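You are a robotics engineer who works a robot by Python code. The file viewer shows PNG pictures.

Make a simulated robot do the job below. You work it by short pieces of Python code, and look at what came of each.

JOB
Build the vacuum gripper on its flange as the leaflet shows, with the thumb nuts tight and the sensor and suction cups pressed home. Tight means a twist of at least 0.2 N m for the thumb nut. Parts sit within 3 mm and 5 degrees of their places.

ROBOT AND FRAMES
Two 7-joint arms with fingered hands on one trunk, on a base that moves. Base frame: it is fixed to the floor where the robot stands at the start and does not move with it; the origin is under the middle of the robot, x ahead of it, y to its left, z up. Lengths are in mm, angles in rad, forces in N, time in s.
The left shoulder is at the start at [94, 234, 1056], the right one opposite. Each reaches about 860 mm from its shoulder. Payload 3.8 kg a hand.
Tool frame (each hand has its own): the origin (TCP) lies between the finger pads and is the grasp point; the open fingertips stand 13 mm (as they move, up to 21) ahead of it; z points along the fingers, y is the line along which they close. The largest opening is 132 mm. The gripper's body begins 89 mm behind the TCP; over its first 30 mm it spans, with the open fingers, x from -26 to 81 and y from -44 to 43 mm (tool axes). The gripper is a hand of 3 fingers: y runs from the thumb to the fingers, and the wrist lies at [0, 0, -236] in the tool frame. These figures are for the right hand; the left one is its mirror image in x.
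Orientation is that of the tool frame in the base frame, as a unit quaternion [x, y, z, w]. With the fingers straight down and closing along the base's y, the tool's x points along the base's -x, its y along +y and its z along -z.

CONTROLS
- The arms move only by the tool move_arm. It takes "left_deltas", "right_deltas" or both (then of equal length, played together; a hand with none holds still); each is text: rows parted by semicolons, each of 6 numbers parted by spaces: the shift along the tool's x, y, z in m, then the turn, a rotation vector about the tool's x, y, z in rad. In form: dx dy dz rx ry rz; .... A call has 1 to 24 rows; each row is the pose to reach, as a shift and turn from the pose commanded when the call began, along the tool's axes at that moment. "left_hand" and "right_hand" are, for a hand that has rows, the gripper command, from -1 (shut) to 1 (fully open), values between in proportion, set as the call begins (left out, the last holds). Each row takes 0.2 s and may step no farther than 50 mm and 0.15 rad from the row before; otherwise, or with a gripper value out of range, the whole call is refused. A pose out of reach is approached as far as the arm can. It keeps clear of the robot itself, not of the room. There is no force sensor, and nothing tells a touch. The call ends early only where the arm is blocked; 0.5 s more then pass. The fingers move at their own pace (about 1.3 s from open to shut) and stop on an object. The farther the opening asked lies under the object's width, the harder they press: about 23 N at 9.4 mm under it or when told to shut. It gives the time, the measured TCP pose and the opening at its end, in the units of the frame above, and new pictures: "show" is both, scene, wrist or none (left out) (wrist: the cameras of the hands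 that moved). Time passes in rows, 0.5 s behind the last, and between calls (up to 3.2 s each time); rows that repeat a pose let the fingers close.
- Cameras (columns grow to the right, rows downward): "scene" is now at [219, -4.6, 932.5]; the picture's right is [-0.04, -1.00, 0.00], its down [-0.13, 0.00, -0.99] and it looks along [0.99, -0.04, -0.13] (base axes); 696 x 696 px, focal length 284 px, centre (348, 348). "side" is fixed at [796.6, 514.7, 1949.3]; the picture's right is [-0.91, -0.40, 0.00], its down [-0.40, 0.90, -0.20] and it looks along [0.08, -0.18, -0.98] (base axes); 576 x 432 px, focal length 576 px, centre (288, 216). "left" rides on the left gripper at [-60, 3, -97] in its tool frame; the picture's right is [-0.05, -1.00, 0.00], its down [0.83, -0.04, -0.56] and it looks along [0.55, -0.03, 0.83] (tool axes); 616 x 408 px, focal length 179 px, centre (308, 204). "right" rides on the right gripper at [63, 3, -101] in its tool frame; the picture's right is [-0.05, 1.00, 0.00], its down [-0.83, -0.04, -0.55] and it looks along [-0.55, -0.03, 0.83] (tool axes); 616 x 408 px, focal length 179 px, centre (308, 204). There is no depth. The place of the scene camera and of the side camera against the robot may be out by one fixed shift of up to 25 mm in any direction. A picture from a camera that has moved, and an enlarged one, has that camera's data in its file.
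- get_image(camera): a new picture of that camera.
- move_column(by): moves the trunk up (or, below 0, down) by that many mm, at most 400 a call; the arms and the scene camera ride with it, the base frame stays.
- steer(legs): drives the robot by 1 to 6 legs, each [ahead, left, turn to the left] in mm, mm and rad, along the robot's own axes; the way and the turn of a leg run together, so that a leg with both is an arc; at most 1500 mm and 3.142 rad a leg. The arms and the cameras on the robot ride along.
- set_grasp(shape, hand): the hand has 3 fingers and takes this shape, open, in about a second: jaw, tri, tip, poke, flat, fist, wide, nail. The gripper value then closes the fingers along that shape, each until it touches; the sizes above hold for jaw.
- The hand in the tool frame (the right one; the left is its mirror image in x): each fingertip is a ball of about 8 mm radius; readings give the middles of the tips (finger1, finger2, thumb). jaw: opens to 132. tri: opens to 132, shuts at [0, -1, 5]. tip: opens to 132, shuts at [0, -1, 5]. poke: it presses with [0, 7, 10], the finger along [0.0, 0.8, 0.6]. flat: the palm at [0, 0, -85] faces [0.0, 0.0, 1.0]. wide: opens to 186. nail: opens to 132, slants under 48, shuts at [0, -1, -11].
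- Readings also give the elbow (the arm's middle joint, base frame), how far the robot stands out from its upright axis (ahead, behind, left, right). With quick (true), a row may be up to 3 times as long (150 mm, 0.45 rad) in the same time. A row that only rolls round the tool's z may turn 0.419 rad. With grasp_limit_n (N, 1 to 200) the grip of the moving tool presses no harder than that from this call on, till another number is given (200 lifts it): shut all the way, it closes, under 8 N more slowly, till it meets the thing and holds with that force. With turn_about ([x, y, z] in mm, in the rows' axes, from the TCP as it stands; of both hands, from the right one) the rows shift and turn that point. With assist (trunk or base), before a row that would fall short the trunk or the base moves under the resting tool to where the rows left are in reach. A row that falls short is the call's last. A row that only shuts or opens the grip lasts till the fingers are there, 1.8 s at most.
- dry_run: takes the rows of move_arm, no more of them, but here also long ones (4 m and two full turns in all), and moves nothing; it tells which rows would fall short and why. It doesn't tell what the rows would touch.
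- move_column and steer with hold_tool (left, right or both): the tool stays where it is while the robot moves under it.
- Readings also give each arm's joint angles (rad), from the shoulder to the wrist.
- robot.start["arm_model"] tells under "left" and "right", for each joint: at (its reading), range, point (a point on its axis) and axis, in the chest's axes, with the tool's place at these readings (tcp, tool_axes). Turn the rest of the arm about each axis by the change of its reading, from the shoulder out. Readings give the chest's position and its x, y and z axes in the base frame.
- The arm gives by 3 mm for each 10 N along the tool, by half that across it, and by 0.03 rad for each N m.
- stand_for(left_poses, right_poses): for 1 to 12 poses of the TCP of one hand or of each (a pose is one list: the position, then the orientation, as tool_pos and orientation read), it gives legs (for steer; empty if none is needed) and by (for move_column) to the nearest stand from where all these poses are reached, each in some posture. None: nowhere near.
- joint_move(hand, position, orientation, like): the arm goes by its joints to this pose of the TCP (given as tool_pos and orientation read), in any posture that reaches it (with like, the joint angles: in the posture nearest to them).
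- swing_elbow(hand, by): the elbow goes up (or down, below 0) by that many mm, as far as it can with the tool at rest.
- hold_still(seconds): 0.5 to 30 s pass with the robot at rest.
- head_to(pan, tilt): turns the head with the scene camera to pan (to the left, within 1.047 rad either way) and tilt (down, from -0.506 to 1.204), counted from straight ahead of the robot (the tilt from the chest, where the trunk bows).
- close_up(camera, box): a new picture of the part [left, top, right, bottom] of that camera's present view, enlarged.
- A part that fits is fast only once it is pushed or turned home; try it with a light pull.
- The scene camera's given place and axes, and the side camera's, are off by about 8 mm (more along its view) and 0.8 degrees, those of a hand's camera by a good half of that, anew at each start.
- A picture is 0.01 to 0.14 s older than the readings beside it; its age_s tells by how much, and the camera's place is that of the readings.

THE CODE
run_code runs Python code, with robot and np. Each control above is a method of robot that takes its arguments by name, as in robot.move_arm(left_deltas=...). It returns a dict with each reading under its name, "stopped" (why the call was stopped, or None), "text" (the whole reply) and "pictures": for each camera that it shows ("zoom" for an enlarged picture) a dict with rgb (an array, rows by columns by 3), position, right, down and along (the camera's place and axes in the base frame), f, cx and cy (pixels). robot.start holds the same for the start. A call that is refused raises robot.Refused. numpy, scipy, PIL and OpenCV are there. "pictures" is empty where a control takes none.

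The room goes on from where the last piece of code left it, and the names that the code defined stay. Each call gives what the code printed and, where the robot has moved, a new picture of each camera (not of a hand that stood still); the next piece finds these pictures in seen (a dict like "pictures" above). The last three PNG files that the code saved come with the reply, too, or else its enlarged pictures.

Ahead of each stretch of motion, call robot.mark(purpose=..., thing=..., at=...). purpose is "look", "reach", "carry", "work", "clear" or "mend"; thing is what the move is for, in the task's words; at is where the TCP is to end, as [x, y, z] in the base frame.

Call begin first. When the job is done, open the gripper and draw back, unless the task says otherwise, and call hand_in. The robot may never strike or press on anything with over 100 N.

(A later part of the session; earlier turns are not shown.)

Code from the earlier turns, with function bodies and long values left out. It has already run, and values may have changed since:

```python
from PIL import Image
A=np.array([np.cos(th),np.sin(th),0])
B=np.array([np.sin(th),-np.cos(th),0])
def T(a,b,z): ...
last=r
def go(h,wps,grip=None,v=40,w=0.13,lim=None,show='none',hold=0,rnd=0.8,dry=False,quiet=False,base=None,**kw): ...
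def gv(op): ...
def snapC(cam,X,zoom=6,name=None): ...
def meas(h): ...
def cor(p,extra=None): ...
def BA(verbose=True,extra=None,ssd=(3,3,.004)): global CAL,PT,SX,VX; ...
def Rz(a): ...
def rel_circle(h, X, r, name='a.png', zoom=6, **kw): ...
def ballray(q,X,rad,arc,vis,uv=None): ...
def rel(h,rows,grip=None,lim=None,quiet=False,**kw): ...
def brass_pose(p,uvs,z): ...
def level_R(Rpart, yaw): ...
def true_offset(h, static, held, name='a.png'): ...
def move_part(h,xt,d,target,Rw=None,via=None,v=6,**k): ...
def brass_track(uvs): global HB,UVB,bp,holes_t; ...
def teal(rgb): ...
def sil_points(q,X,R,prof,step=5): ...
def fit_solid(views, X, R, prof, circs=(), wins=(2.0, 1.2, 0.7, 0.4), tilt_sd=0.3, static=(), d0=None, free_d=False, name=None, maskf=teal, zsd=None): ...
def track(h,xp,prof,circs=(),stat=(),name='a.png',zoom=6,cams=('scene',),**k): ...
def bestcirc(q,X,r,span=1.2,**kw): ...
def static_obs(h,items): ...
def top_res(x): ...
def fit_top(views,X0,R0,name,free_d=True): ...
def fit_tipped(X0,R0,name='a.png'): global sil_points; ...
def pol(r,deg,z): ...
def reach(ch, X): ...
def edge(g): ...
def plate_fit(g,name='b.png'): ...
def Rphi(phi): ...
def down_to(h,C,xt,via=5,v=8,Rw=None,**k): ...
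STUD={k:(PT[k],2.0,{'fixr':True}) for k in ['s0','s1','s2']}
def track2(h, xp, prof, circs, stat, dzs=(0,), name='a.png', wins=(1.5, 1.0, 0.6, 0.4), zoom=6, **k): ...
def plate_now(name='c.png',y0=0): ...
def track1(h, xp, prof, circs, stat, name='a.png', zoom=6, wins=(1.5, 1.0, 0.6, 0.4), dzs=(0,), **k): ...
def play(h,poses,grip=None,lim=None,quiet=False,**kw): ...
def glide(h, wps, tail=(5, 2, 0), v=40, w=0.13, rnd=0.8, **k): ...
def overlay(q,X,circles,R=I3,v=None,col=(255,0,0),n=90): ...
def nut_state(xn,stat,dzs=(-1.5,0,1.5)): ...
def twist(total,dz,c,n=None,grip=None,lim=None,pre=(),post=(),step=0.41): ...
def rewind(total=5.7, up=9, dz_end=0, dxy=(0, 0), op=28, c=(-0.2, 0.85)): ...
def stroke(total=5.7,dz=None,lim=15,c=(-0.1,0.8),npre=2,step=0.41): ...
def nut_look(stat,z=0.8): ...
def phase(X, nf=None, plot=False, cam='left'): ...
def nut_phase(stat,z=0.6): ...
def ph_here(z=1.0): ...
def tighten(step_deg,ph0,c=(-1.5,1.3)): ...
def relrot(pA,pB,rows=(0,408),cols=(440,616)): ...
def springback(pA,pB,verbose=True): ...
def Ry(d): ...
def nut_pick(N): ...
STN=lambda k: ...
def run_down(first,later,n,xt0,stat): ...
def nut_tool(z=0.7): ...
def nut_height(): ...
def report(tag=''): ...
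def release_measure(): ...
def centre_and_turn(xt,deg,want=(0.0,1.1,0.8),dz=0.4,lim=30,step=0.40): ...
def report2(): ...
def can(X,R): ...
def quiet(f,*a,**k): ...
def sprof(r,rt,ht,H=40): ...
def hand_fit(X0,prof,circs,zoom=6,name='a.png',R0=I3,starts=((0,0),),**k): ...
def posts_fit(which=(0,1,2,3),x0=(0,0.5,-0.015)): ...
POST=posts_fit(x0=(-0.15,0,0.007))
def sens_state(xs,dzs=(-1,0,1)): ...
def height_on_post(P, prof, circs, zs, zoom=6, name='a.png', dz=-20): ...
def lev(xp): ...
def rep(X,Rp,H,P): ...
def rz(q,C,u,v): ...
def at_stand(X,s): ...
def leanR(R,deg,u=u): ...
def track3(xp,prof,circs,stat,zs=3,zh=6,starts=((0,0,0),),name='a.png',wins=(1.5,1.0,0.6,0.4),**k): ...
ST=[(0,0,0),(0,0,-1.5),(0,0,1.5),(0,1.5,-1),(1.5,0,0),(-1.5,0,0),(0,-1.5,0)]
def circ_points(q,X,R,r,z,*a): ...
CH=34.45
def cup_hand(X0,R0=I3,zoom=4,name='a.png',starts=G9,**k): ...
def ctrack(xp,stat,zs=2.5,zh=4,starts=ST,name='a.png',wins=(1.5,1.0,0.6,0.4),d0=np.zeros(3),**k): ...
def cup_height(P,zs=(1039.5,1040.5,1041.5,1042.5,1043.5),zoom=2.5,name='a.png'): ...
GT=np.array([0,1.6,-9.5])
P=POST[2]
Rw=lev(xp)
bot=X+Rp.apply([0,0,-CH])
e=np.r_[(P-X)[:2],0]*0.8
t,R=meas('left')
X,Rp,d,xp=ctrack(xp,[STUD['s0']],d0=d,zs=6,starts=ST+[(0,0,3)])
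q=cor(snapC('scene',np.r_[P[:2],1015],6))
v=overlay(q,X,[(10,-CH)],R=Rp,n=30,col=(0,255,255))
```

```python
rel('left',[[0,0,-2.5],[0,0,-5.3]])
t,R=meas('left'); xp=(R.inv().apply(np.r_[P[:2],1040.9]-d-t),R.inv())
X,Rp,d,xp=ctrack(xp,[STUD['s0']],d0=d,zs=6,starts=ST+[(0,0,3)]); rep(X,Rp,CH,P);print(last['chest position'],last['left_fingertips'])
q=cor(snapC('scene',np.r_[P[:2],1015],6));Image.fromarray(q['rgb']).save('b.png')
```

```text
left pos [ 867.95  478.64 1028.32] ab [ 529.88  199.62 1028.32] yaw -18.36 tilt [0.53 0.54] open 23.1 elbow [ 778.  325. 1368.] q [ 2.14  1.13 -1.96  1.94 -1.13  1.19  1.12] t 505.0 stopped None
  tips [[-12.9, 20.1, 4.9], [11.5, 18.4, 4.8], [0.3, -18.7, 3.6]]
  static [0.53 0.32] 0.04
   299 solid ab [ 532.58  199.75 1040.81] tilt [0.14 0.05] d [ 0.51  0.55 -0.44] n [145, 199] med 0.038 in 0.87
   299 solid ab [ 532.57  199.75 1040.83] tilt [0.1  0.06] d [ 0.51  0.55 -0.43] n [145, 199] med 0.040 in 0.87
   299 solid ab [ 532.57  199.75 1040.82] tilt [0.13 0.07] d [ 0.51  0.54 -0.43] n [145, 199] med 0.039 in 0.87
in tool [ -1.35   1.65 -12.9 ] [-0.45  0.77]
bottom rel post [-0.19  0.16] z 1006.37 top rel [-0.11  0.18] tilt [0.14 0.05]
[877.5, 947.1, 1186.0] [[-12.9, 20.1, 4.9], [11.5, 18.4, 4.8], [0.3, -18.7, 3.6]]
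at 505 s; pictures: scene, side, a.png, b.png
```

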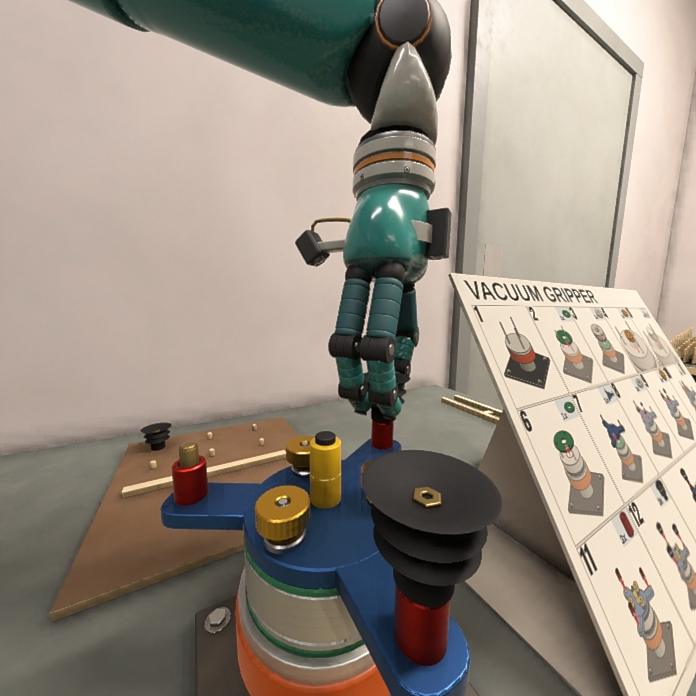

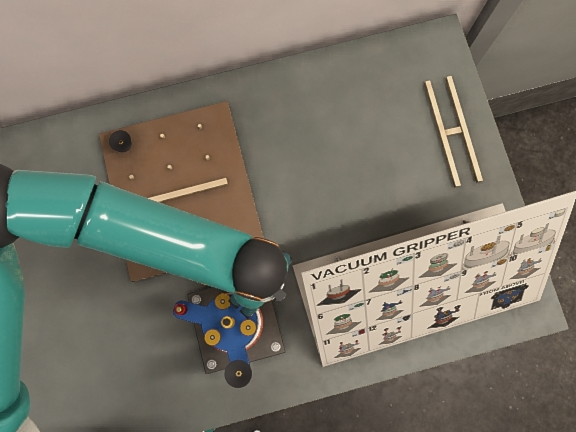

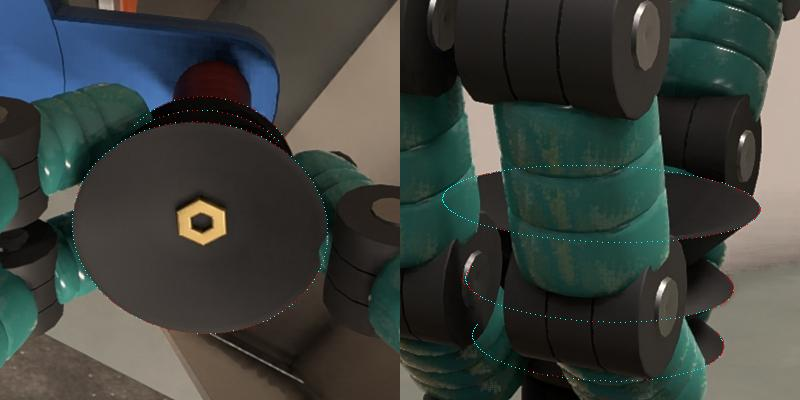

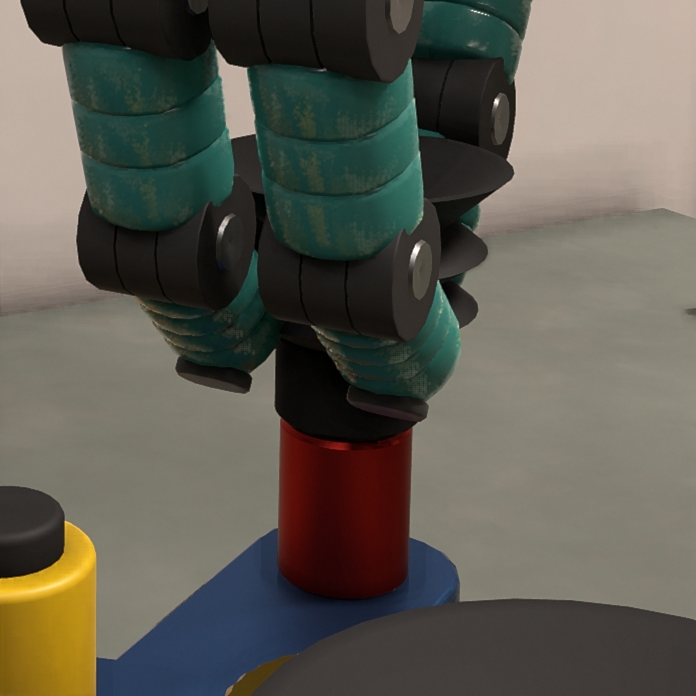

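```python
t,R=meas('left'); N=PT['cup1']
robot.mark(purpose='clear',thing='suction cup',at=[float(v) for v in t+[0,0,36]])
play('left',[(t+[0,0,-2],R),(t+[0,0,-2],R),(t+[0,0,3],R),(t+[0,0,20],R),(t+[0,0,35],R)],grip=gv(52))
t,R=meas('left'); Rw=Rphi(12); hov=np.r_[N[:2],921]-Rw.apply([0,1.6,0])
robot.mark(purpose='reach',thing='suction cup',at=[float(v) for v in np.r_[hov[:2],894]])
wps=[(T(575,275,1064),R),(T(640,380,1030),Rphi(-12)),(T(715,515,958),Rphi(10)),(hov,Rw)]
glide('left',wps,tail=(4,0,0),v=42)
X,xp=cup_hand(np.r_[N[:2],903.8],tilt_sd=0.005,zsd=0.3,name='b.png')
```

```text
left pos [ 871.1   479.67 1064.53] ab [ 532.98  200.77 1064.53] yaw -18.22 tilt [0.4  0.46] open 53.4 elbow [ 795.  322. 1378.] q [ 2.2   1.17 -1.92  1.93 -1.07  1.27  1.1 ] t 506.4 stopped None
  err [3.14 1.03 1.2 ] [-0.08  0.13  0.13]
left pos [1233.2   332.68  920.05] ab [724.87 541.22 920.05] yaw -63.69 tilt [-0.14 -0.13] open 52.6 elbow [ 940.  377. 1286.] q [ 1.78  1.66 -2.17  1.44 -1.14  1.08 -0.76] t 510.1 stopped None
  err [-2.61 -0.48 -0.95] [-0.13  0.14 -0.19]
solid ab [728.69 541.69 903.52] tilt [-0.05  0.31] d [0. 0. 0.] n [167] med 0.025 in 0.97 
  in tool [ 0.35  3.89 16.52] n [ 0.25 -0.1 ]
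at 510 s; pictures: scene, left, side, b.png
```

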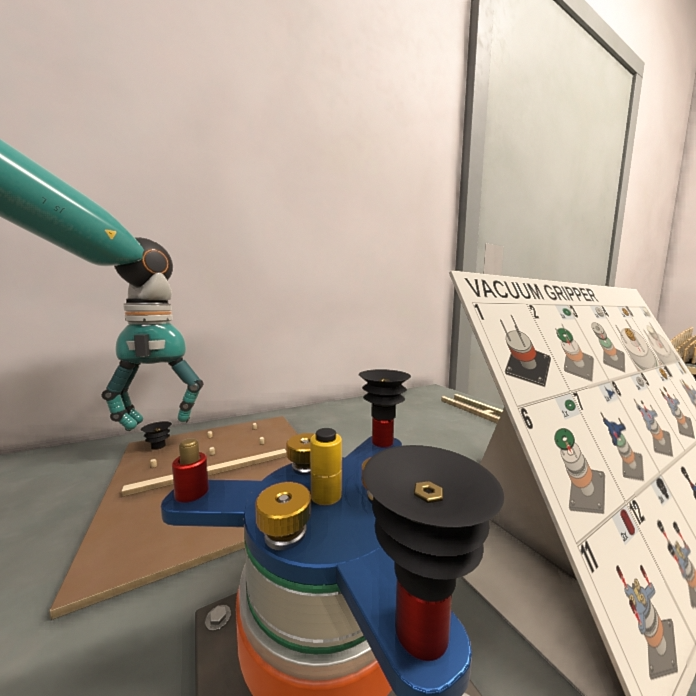

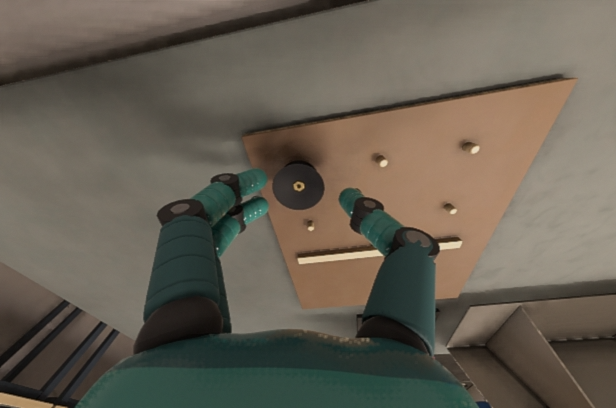

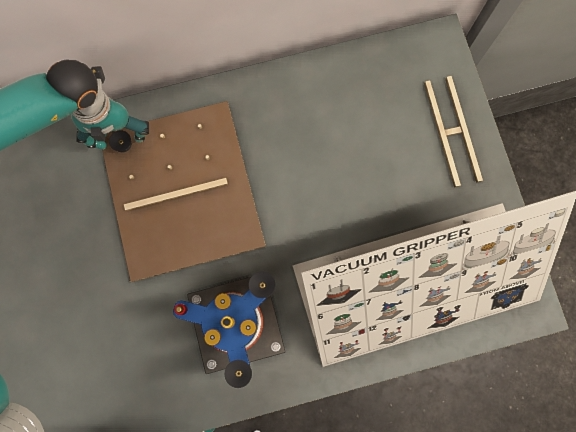

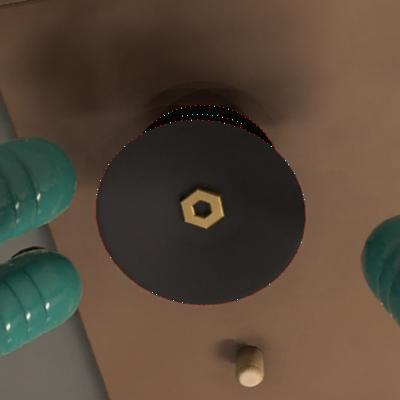

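```python
down_to('left',X,GT,via=17,v=8,hold=1)
X,xp=cup_hand(X,tilt_sd=0.005,zsd=0.3,name='b.png')
if np.linalg.norm(xp[0][:2]-GT[:2])<2.0 and abs(xp[0][2]-GT[2])<2:
    rel('left',[[0,0,0]]*4,grip=-1,lim=10)
    t,R=meas('left')
    X,xp=cup_hand(t+R.apply([0,1.7,xp[0][2]-0.8]),tilt_sd=0.1,zsd=0.5)
    P=POST[1]; Rw=level_R(xp[1],np.radians(-51.5-12)); xt=xp[0]
    tp=np.r_[P[:2],1016.7+6+CH]-Rw.apply(xt)
    wps=[(t+[0,0,45],R),(T(700,380,1018),Rw),(T(676,240,1052),Rw),(tp+[0,0,3]+B*5,Rw),(tp,Rw)]
    go('left',wps+[(tp-[0,0,24],Rw)],v=36,dry=True)
```

```text
left pos [1234.4   331.41  894.34] ab [725.01 542.96 894.34] yaw -63.71 tilt [-0.1  -0.12] open 52.6 elbow [ 931.  385. 1278.] q [ 1.71  1.63 -2.17  1.42 -1.11  1.01 -0.78] t 511.4 stopped None
  err [-0.63 -2.54  0.31] [ 0.01 -0.05 -0.02]
solid ab [727.66 541.42 903.14] tilt [-0.28  0.32] d [0. 0. 0.] n [214] med 0.029 in 0.95 
  in tool [ 2.05  2.24 -8.81] n [ 0.34 -0.25]
at 511 s; pictures: scene, left, side, b.png
```

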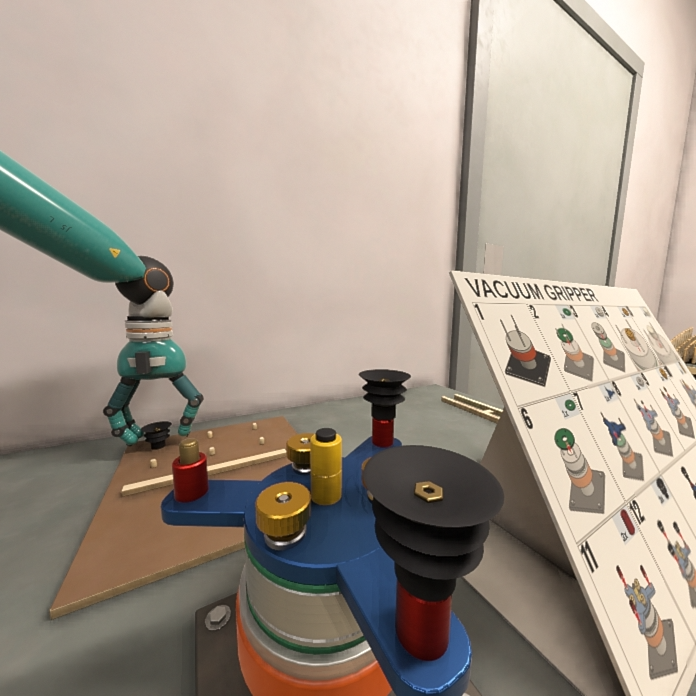

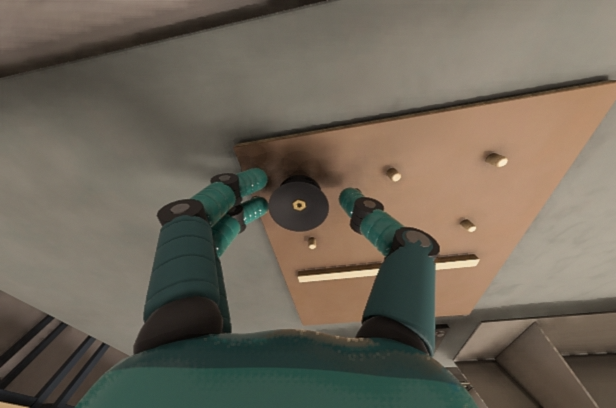

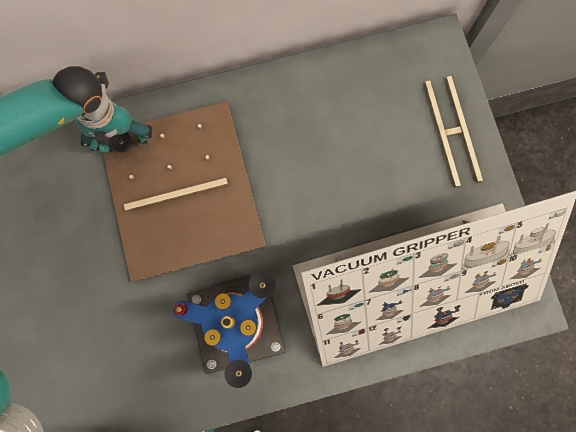

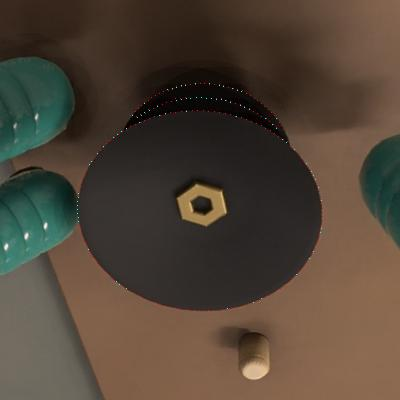

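```python
rel('left',[[1.7,0.4,0.6]]*4,grip=-1,lim=10)
t,R=meas('left')
X,xp=cup_hand(t+R.apply([0,1.7,-10.2]),tilt_sd=0.1,zsd=0.5)
P=POST[1]; Rw=level_R(xp[1],np.radians(-51.5-12)); xt=xp[0]
tp=np.r_[P[:2],1016.7+6+CH]-Rw.apply(xt)
wps=[(t+[0,0,45],R),(T(700,380,1018),Rw),(T(676,240,1052),Rw),(tp+[0,0,3]+B*5,Rw),(tp,Rw)]
go('left',wps+[(tp-[0,0,24],Rw)],v=36,dry=True)
```

```text
left pos [1233.79  333.3   894.52] ab [725.71 541.1  894.52] yaw -63.69 tilt [-0.15 -0.06] open 27.9 elbow [ 932.  380. 1278.] q [ 1.72  1.63 -2.17  1.43 -1.12  1.01 -0.77] t 512.7 stopped None
  tips [[-11.9, 22.2, 6.2], [12.9, 21.8, 5.6], [-0.1, -25.0, 4.3]]
solid ab [725.67 541.02 904.53] tilt [-2.56  0.09] d [0. 0. 0.] n [162] med 0.024 in 0.94 
  in tool [  0.07  -0.09 -10.01] n [ 1.22 -2.42]
14 every row is in reach
left fingertips at the last pose, as now bent (base frame): [[1003.0, 568.0, 1017.0], [993.0, 589.0, 1017.0], [956.0, 558.0, 1020.0]]
at 513 s; pictures: scene, left, side, a.png
```

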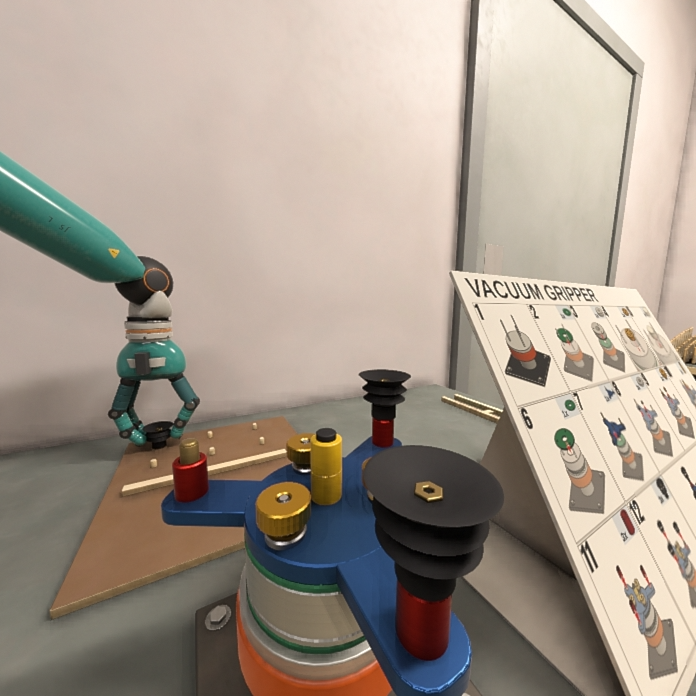

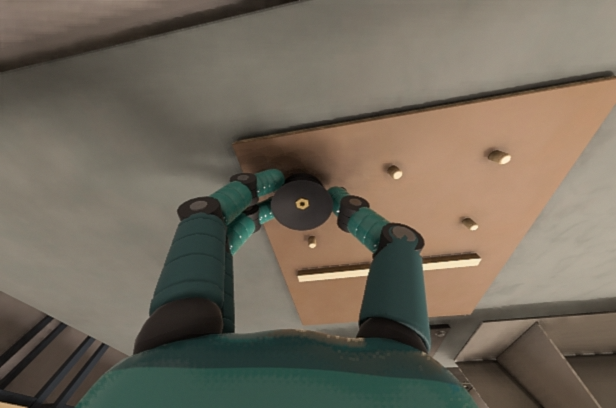

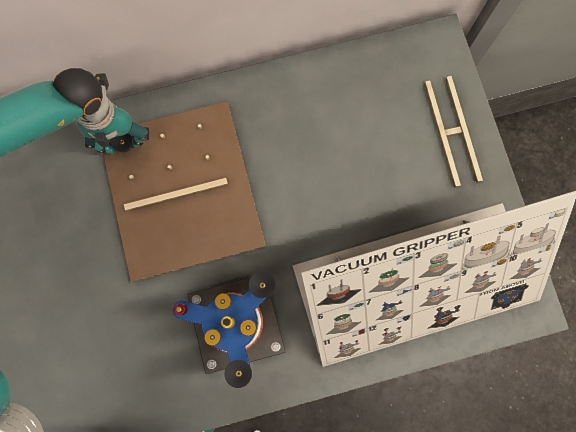

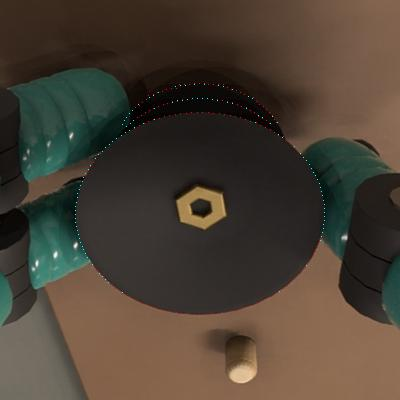

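```python
wps[0]=(t+[0,0,45]+A*1.5,R)
robot.mark(purpose='carry',thing='suction cup',at=[float(v) for v in np.r_[tp[:2],1028]])
go('left',[(t+[0,0,8]+A*0.8,R)]+wps,v=36,hold=2)
print(last['chest position'],last['left_fingertips'])
t,R=meas('left');X,xp=cup_hand(t+R.apply(xp[0]),R0=R*xp[1],tilt_sd=0.1,zsd=0.5,name='b.png')
X,Rp,d,xp=ctrack(xp,[STUD['s0']],zs=4); rep(X,Rp,CH,P)
```

```text
left pos [ 976.35  566.42 1048.86] ab [ 669.36  198.39 1048.86] yaw -63.58 tilt [-2.51  0.1 ] open 28.6 elbow [ 927.  359. 1346.] q [ 2.2   1.61 -1.88  2.43 -1.21  1.28  0.43] t 516.6 stopped None
  err [-1.19 -1.05  1.72] [ 0.08 -0.2  -0.1 ]
[877.9, 947.7, 1184.2] [[-11.2, 21.0, 5.0], [11.8, 22.3, 4.4], [0.6, -22.5, 3.6]]
solid ab [ 670.15  198.35 1059.9 ] tilt [0.06 0.82] d [0. 0. 0.] n [143] med 0.023 in 0.95 
  in tool [  0.44   0.34 -11.05] n [ 1.91 -1.79]
  static [0.95 0.32] 0.05
   363 solid ab [ 671.06  198.56 1059.58] tilt [0.38 0.58] d [ 0.84  0.35 -0.19] n [147, 243] med 0.020 in 0.93
   363 solid ab [ 671.06  198.56 1059.58] tilt [0.38 0.58] d [ 0.84  0.35 -0.19] n [147, 243] med 0.020 in 0.93
   363 solid ab [ 671.06  198.56 1059.58] tilt [0.38 0.58] d [ 0.84  0.35 -0.2 ] n [147, 243] med 0.020 in 0.93
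in tool [  0.48   0.37 -10.92] [ 1.56 -1.6 ]
bottom rel post [-0.59  0.16] z 1025.13 top rel [-0.19  0.03] tilt [0.38 0.58]
at 517 s; pictures: scene, left, side, b.png, a.png
```

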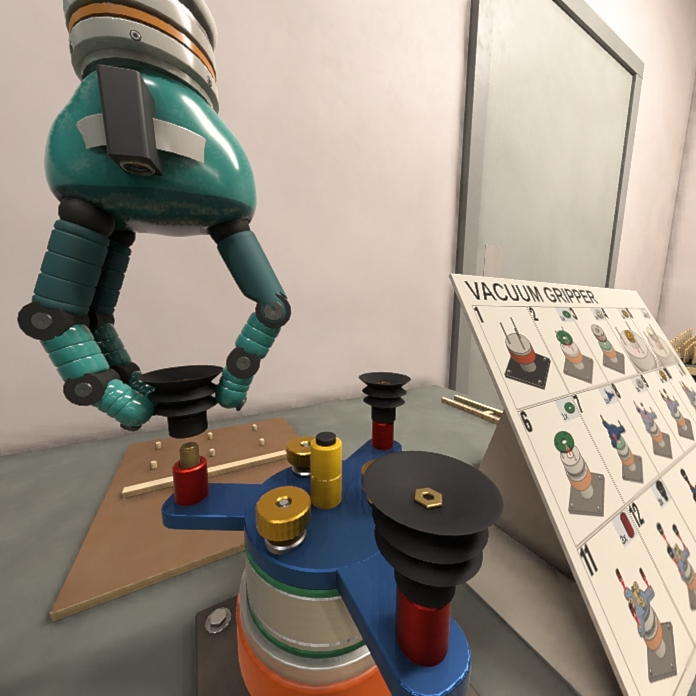

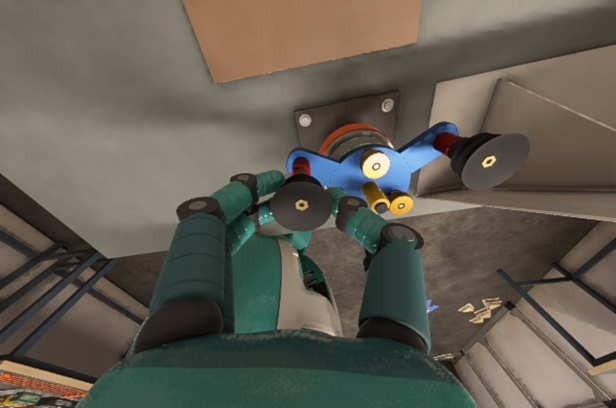

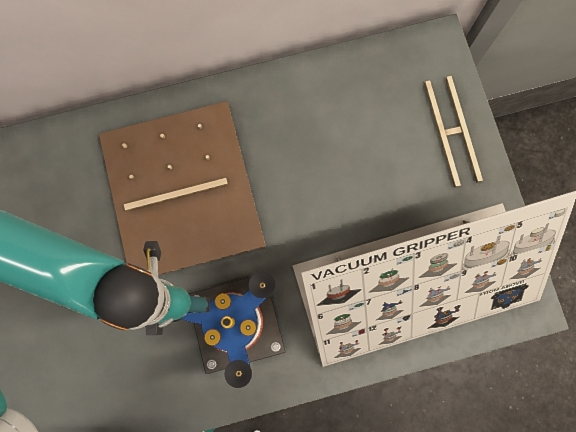

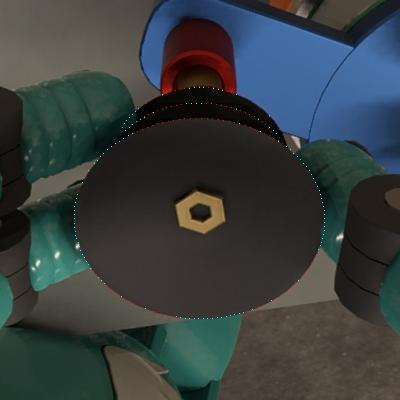

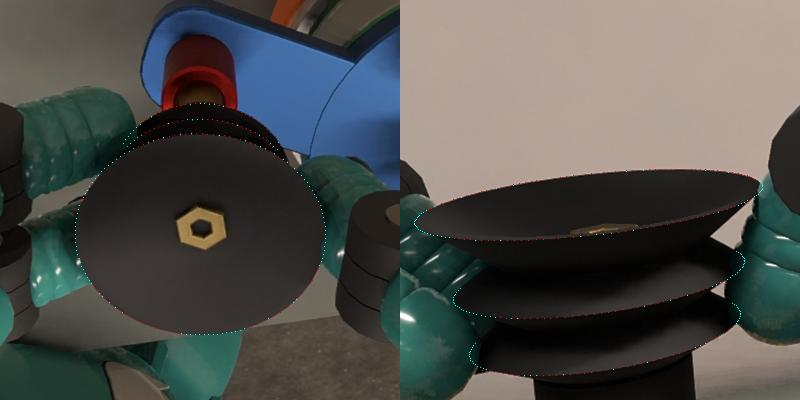

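```python
t,R=meas('left'); bot=X+Rp.apply([0,0,-CH]); e=np.r_[(P-bot)[:2],0]*0.7
go('left',[(t+e+[0,0,-6.8],R)],v=3,rnd=0,hold=1)
X,Rp,d,xp=ctrack(xp,[STUD['s0']],d0=d,zs=4); rep(X,Rp,CH,P);print(last['chest position'])
```

```text
left pos [ 979.43  567.97 1041.2 ] ab [ 672.73  199.1  1041.2 ] yaw -63.76 tilt [-2.56  0.01] open 28.6 elbow [ 932.  357. 1340.] q [ 2.18  1.62 -1.89  2.44 -1.23  1.27  0.44] t 517.6 stopped None
  err [ 2.83  1.2  -0.86] [-0.09  0.05 -0.18]
  static [0.37 0.42] 0.03
   379 solid ab [ 674.23  199.18 1052.62] tilt [0.37 0.67] d [0.62 0.34 0.42] n [161, 238] med 0.021 in 0.95
   379 solid ab [ 674.23  199.18 1052.62] tilt [0.37 0.67] d [0.62 0.34 0.42] n [161, 238] med 0.021 in 0.95
   377 solid ab [ 674.23  199.17 1052.62] tilt [0.37 0.67] d [0.62 0.34 0.42] n [159, 238] med 0.021 in 0.95
in tool [  0.43   0.33 -11.01] [ 1.58 -1.66]
bottom rel post [2.56 0.83] z 1018.17 top rel [2.98 0.66] tilt [0.37 0.67]
[878.0, 947.6, 1184.2]
at 518 s; pictures: scene, left, side, a.png
```

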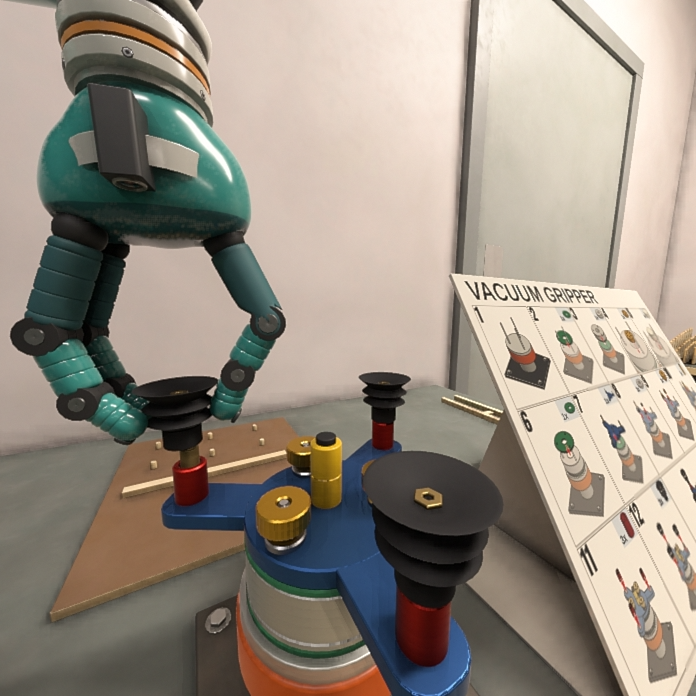

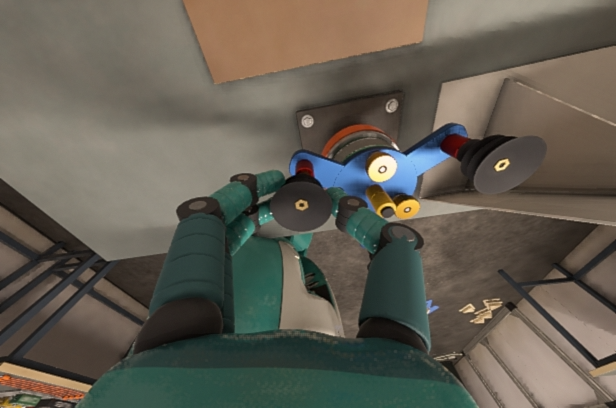

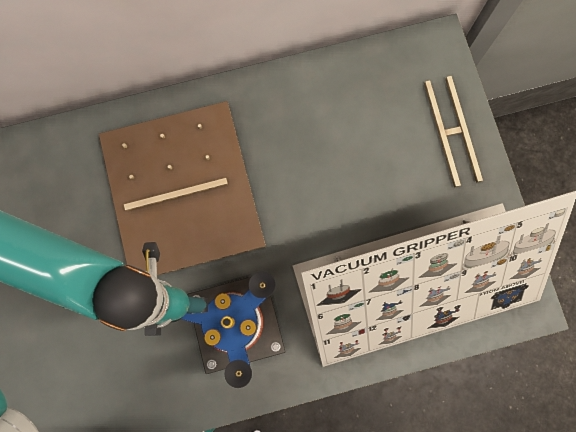

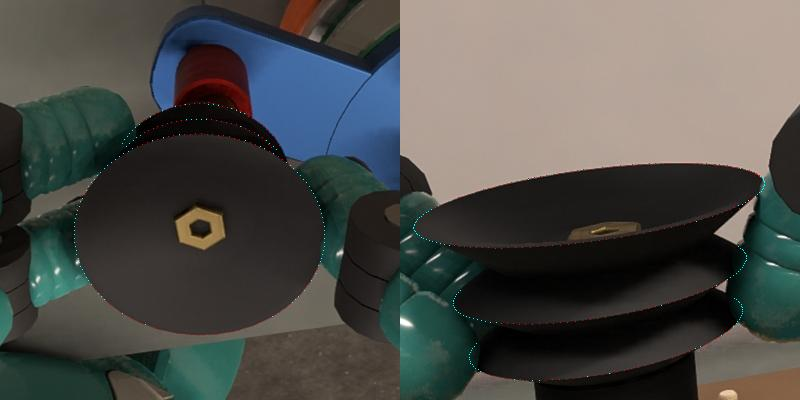

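```python
t,R=meas('left'); bot=X+Rp.apply([0,0,-CH]); e=np.r_[(P-bot)[:2],0]*0.8
go('left',[(t+e,R)],v=3,rnd=0,hold=1)
X,Rp,d,xp=ctrack(xp,[STUD['s0']],d0=d,zs=4); rep(X,Rp,CH,P);print(last['chest position'])
```

```text
left pos [ 978.85  568.68 1040.97] ab [ 672.72  198.18 1040.97] yaw -63.69 tilt [-2.45  0.04] open 28.6 elbow [ 928.  360. 1342.] q [ 2.18  1.61 -1.89  2.44 -1.23  1.27  0.44] t 518.1 stopped None
  err [ 1.43  1.46 -0.24] [ 0.03 -0.11  0.07]
  static [-1.16 -0.55] 0.03
   375 solid ab [ 672.56  198.16 1052.56] tilt [0.35 0.62] d [-0.71 -0.67  0.69] n [160, 239] med 0.021 in 0.94
   375 solid ab [ 672.57  198.16 1052.56] tilt [0.35 0.61] d [-0.71 -0.67  0.69] n [160, 239] med 0.020 in 0.94
   375 solid ab [ 672.56  198.16 1052.56] tilt [0.36 0.63] d [-0.72 -0.67  0.68] n [160, 239] med 0.020 in 0.94
in tool [  0.49   0.36 -10.92] [ 1.52 -1.59]
bottom rel post [ 0.92 -0.21] z 1018.11 top rel [ 1.31 -0.36] tilt [0.35 0.62]
[877.9, 947.6, 1184.2]
at 518 s; pictures: scene, side, a.png
```

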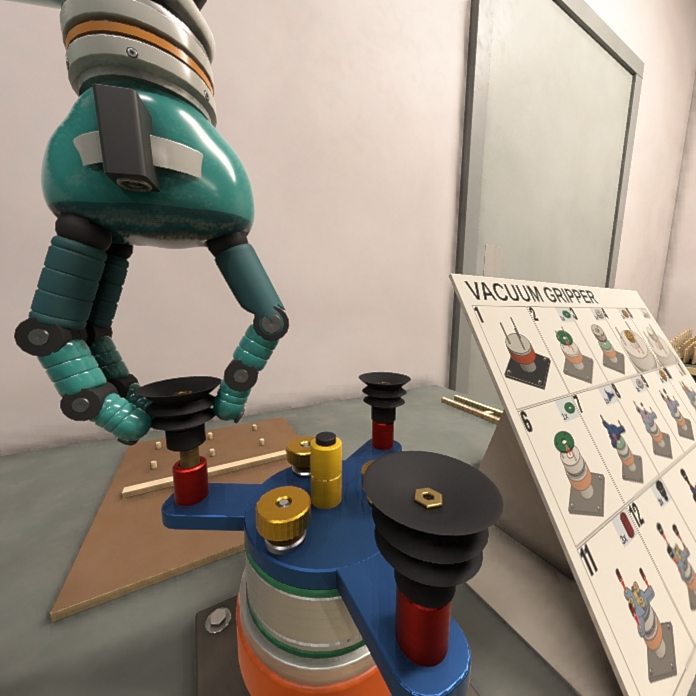

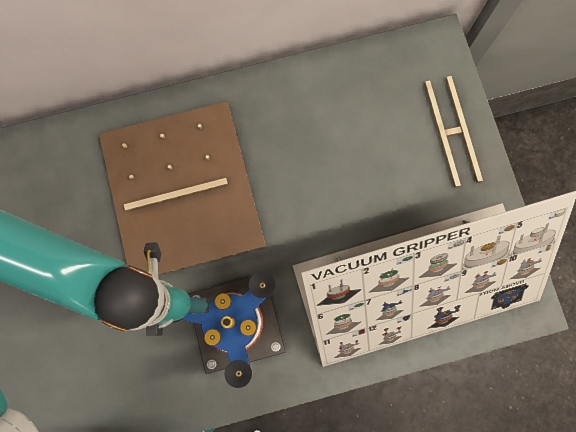

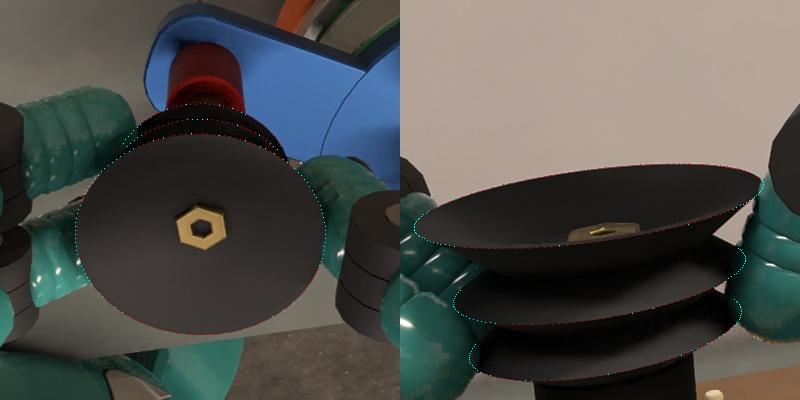

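```python
t,R=meas('left'); bot=X+Rp.apply([0,0,-CH]); e=np.r_[(P-bot)[:2],0]*1.0
robot.mark(purpose='work',thing='suction cup',at=[float(v) for v in t+[0,0,-15]])
go('left',[(t+e+[0,0,-1],R),(t+e+[0,0,-9.5],R)],v=2.4,rnd=0)
X,Rp,d,xp=ctrack(xp,[STUD['s0']],d0=d,zs=4,starts=ST+[(0,0,3),(0,0,4.5)]); rep(X,Rp,CH,P);print(last['chest position'],last['left_fingertips'])
q=cor(snapC('scene',np.r_[P[:2],1018],5));v=overlay(q,X,[(10,-CH)],R=Rp,n=30,col=(0,255,255));Image.fromarray(v).save('b.png')
```

```text
left pos [ 977.11  567.63 1030.25] ab [ 670.7   197.92 1030.25] yaw -63.77 tilt [-2.4   0.16] open 24.5 elbow [ 919.  364. 1342.] q [ 2.15  1.6  -1.9   2.44 -1.26  1.25  0.45] t 519.7 stopped None
  err [-1.15 -0.32 -1.22] [ 0.12 -0.05 -0.09]
  static [-0.68 -0.21] 0.03
   357 solid ab [ 672.24  197.87 1043.56] tilt [1.54 2.17] d [ 0.04 -0.38  1.  ] n [160, 212] med 0.024 in 0.96
   353 solid ab [ 672.25  197.86 1043.55] tilt [1.56 2.19] d [ 0.06 -0.39  1.02] n [161, 211] med 0.022 in 0.95
   353 solid ab [ 672.24  197.86 1043.56] tilt [1.55 2.18] d [ 0.05 -0.39  1.02] n [161, 211] med 0.023 in 0.95
in tool [  1.     1.17 -12.34] [2.47 0.26]
bottom rel post [-0.55 -0.21] z 1009.14 top rel [ 0.99 -0.66] tilt [1.54 2.17]
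[878.1, 947.8, 1184.2] [[-12.3, 18.5, 5.3], [11.9, 18.6, 5.6], [-0.3, -20.1, 2.6]]
at 520 s; pictures: scene, left, side, a.png, b.png
```

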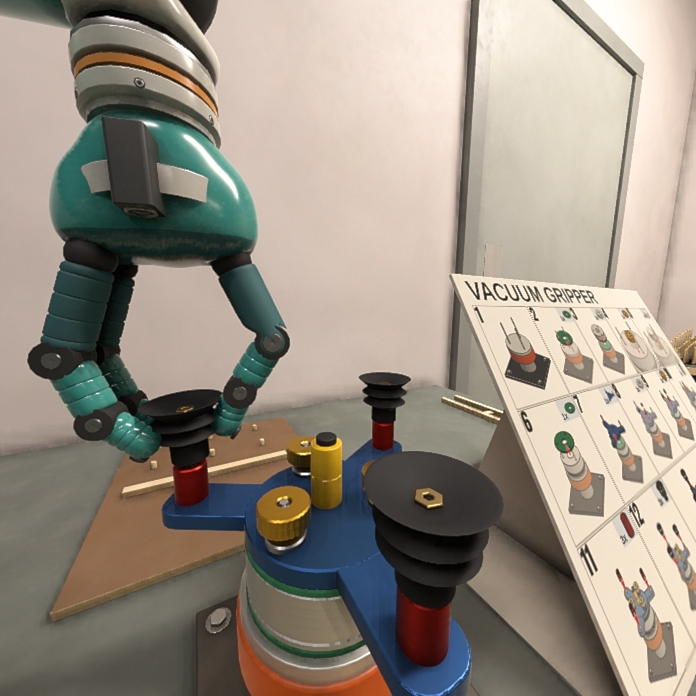

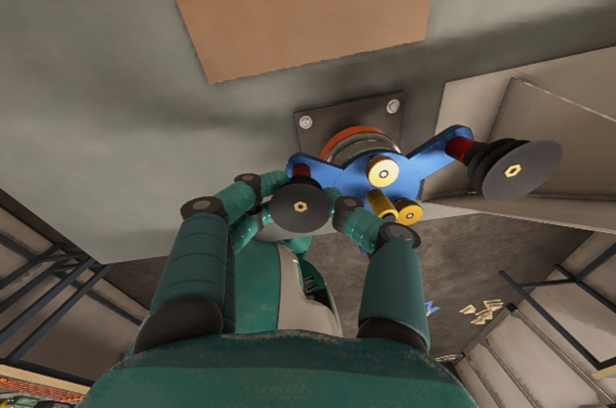

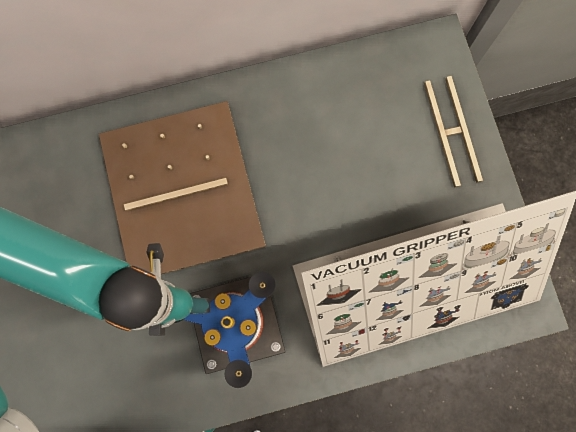

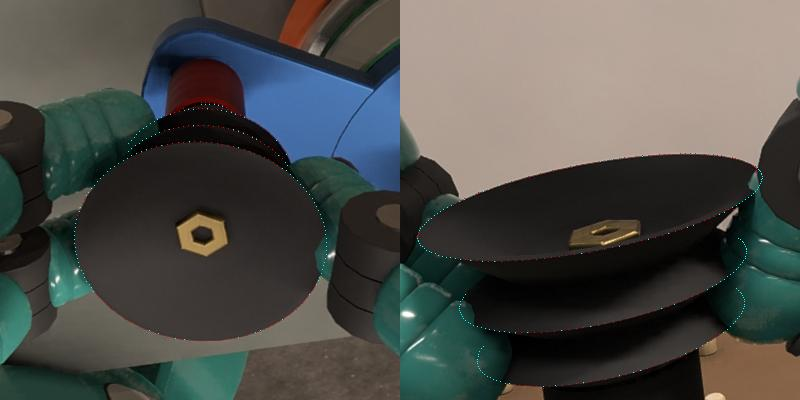

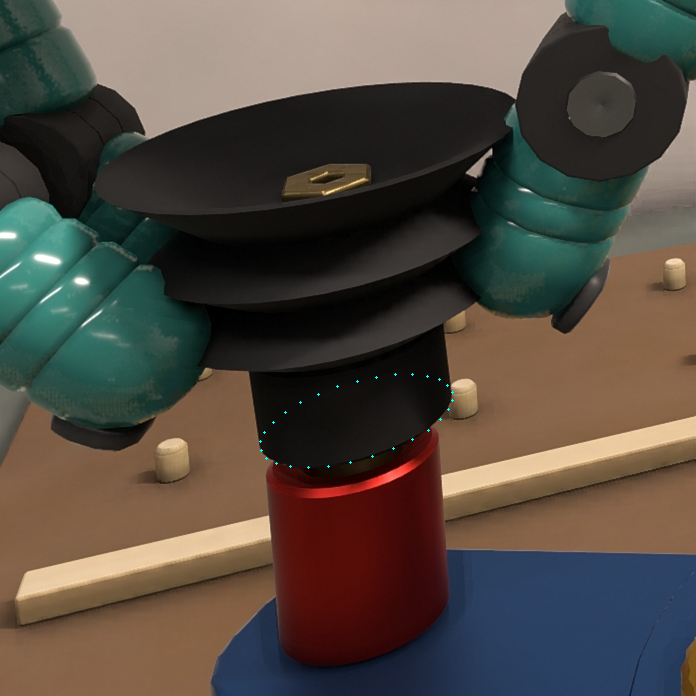

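```python
t,R=meas('left'); e=np.r_[(P-X)[:2],0]*0.6; z0=t[2]
go('left',[(t+e+[0,0,-2],R),(t+e+[0,0,-7],R)],v=2.2,rnd=0)
t,R=meas('left'); xp=(R.inv().apply(np.r_[P[:2],1040.9]-d-t),R.inv())
X,Rp,d,xp=ctrack(xp,[STUD['s0']],d0=d,zs=4,starts=ST+[(0,0,3)]); rep(X,Rp,CH,P);print(last['chest position'],last['left_fingertips'])
q=cor(snapC('scene',np.r_[P[:2],1018],5));v=overlay(q,X,[(10,-CH)],R=Rp,n=30,col=(0,255,255));Image.fromarray(v).save('b.png')
```

```text
left pos [ 975.34  565.71 1025.8 ] ab [ 668.13  198.32 1025.8 ] yaw -63.73 tilt [-2.6  -0.01] open 23.4 elbow [ 920.  363. 1340.] q [ 2.14  1.59 -1.9   2.44 -1.28  1.23  0.46] t 521.2 stopped None
  err [-1.55 -1.24  2.55] [-0.17  0.2   0.05]
  static [1.2 0.7] 0.03
   372 solid ab [ 671.14  198.48 1040.91] tilt [-0.1 -0. ] d [1.41 0.6  0.3 ] n [157, 223] med 0.021 in 0.98
   371 solid ab [ 671.14  198.48 1040.91] tilt [-0.09 -0.  ] d [1.41 0.6  0.3 ] n [157, 222] med 0.021 in 0.98
   371 solid ab [ 671.14  198.48 1040.91] tilt [-0.1 -0. ] d [1.41 0.6  0.3 ] n [157, 222] med 0.021 in 0.98
in tool [  0.86   0.84 -14.84] [ 1.18 -2.42]
bottom rel post [-0.07 -0.01] z 1006.46 top rel [-0.11 -0.04] tilt [-0.1 -0. ]
[878.0, 947.9, 1184.2] [[-12.3, 18.5, 5.3], [11.9, 18.6, 5.6], [0.1, -18.9, 3.4]]
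at 521 s; pictures: scene, left, side, a.png, b.png
```

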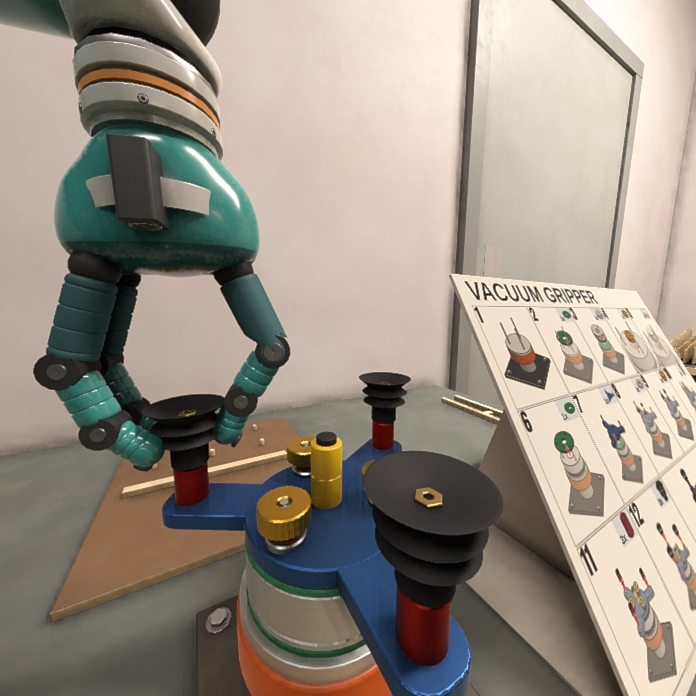

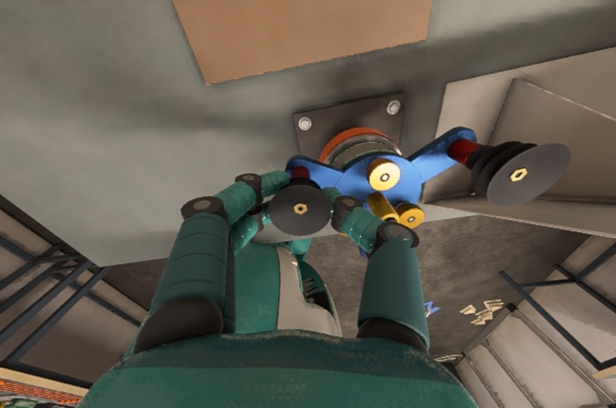

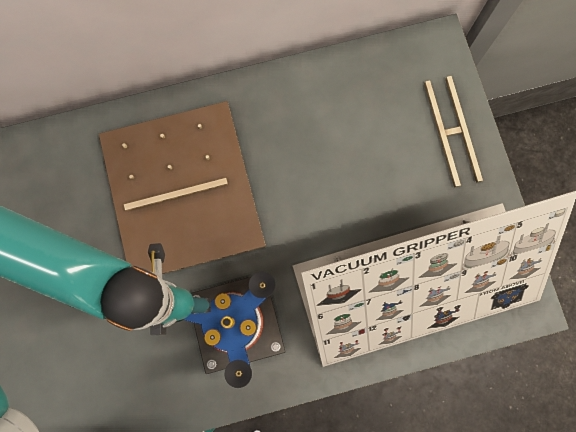

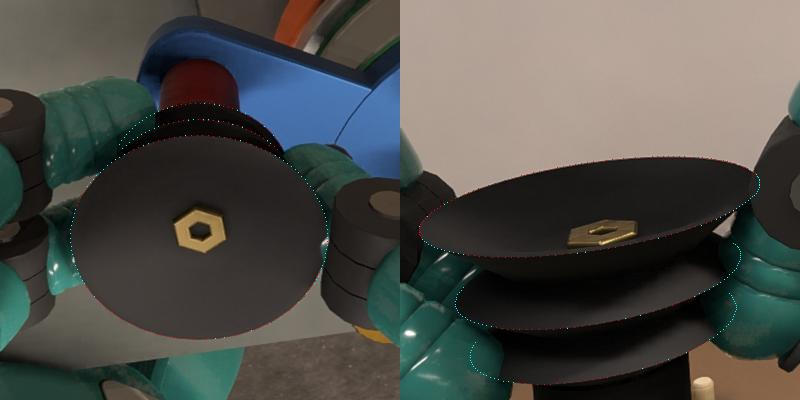

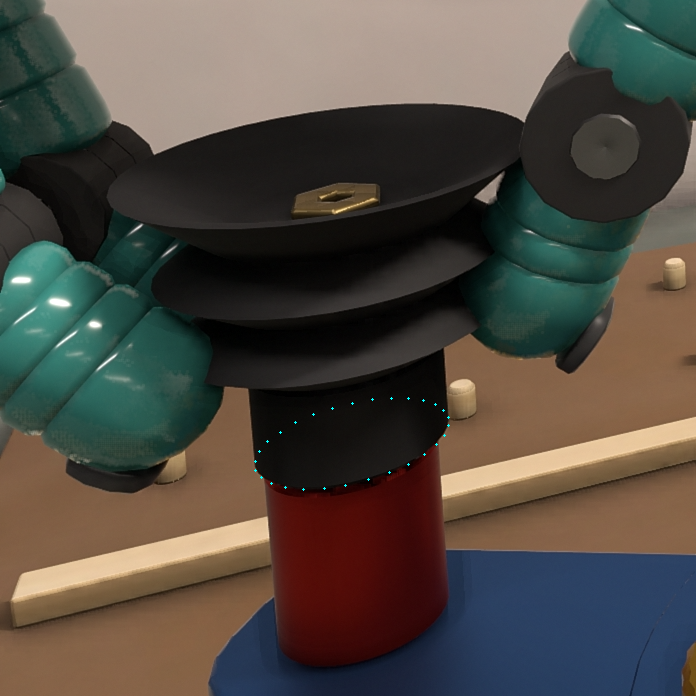

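```python
rel('left',[[0,0,-2.3],[0,0,-4.6]])
t,R=meas('left'); xp=(R.inv().apply(np.r_[P[:2],1040.9]-d-t),R.inv())
X,Rp,d,xp=ctrack(xp,[STUD['s0']],d0=d,zs=4,starts=ST+[(0,0,3)]); rep(X,Rp,CH,P);print(last['chest position'],last['left_fingertips'])
```

```text
left pos [ 977.12  566.07 1026.55] ab [ 669.74  199.15 1026.55] yaw -63.83 tilt [-2.48  0.11] open 23.0 elbow [ 918.  361. 1338.] q [ 2.14  1.59 -1.9   2.44 -1.28  1.24  0.45] t 521.8 stopped None
  tips [[-11.9, 16.5, 5.5], [11.9, 18.6, 5.6], [0.1, -18.9, 3.4]]
  static [ 0.08 -0.12] 0.04
   372 solid ab [ 671.16  198.52 1040.95] tilt [-0.08 -0.07] d [-0.06 -0.07 -0.24] n [158, 226] med 0.023 in 0.97
   372 solid ab [ 671.16  198.52 1040.95] tilt [-0.08 -0.07] d [-0.06 -0.07 -0.23] n [158, 226] med 0.022 in 0.97
   372 solid ab [ 671.15  198.52 1040.95] tilt [-0.08 -0.07] d [-0.06 -0.07 -0.24] n [158, 226] med 0.021 in 0.97
in tool [  1.26   0.78 -14.66] [ 1.17 -2.28]
bottom rel post [-0.03 -0.  ] z 1006.50 top rel [-0.09 -0.  ] tilt [-0.08 -0.07]
[877.8, 947.5, 1184.1] [[-11.9, 16.5, 5.5], [11.9, 18.6, 5.6], [0.1, -18.9, 3.4]]
at 522 s; pictures: scene, side, a.png
```

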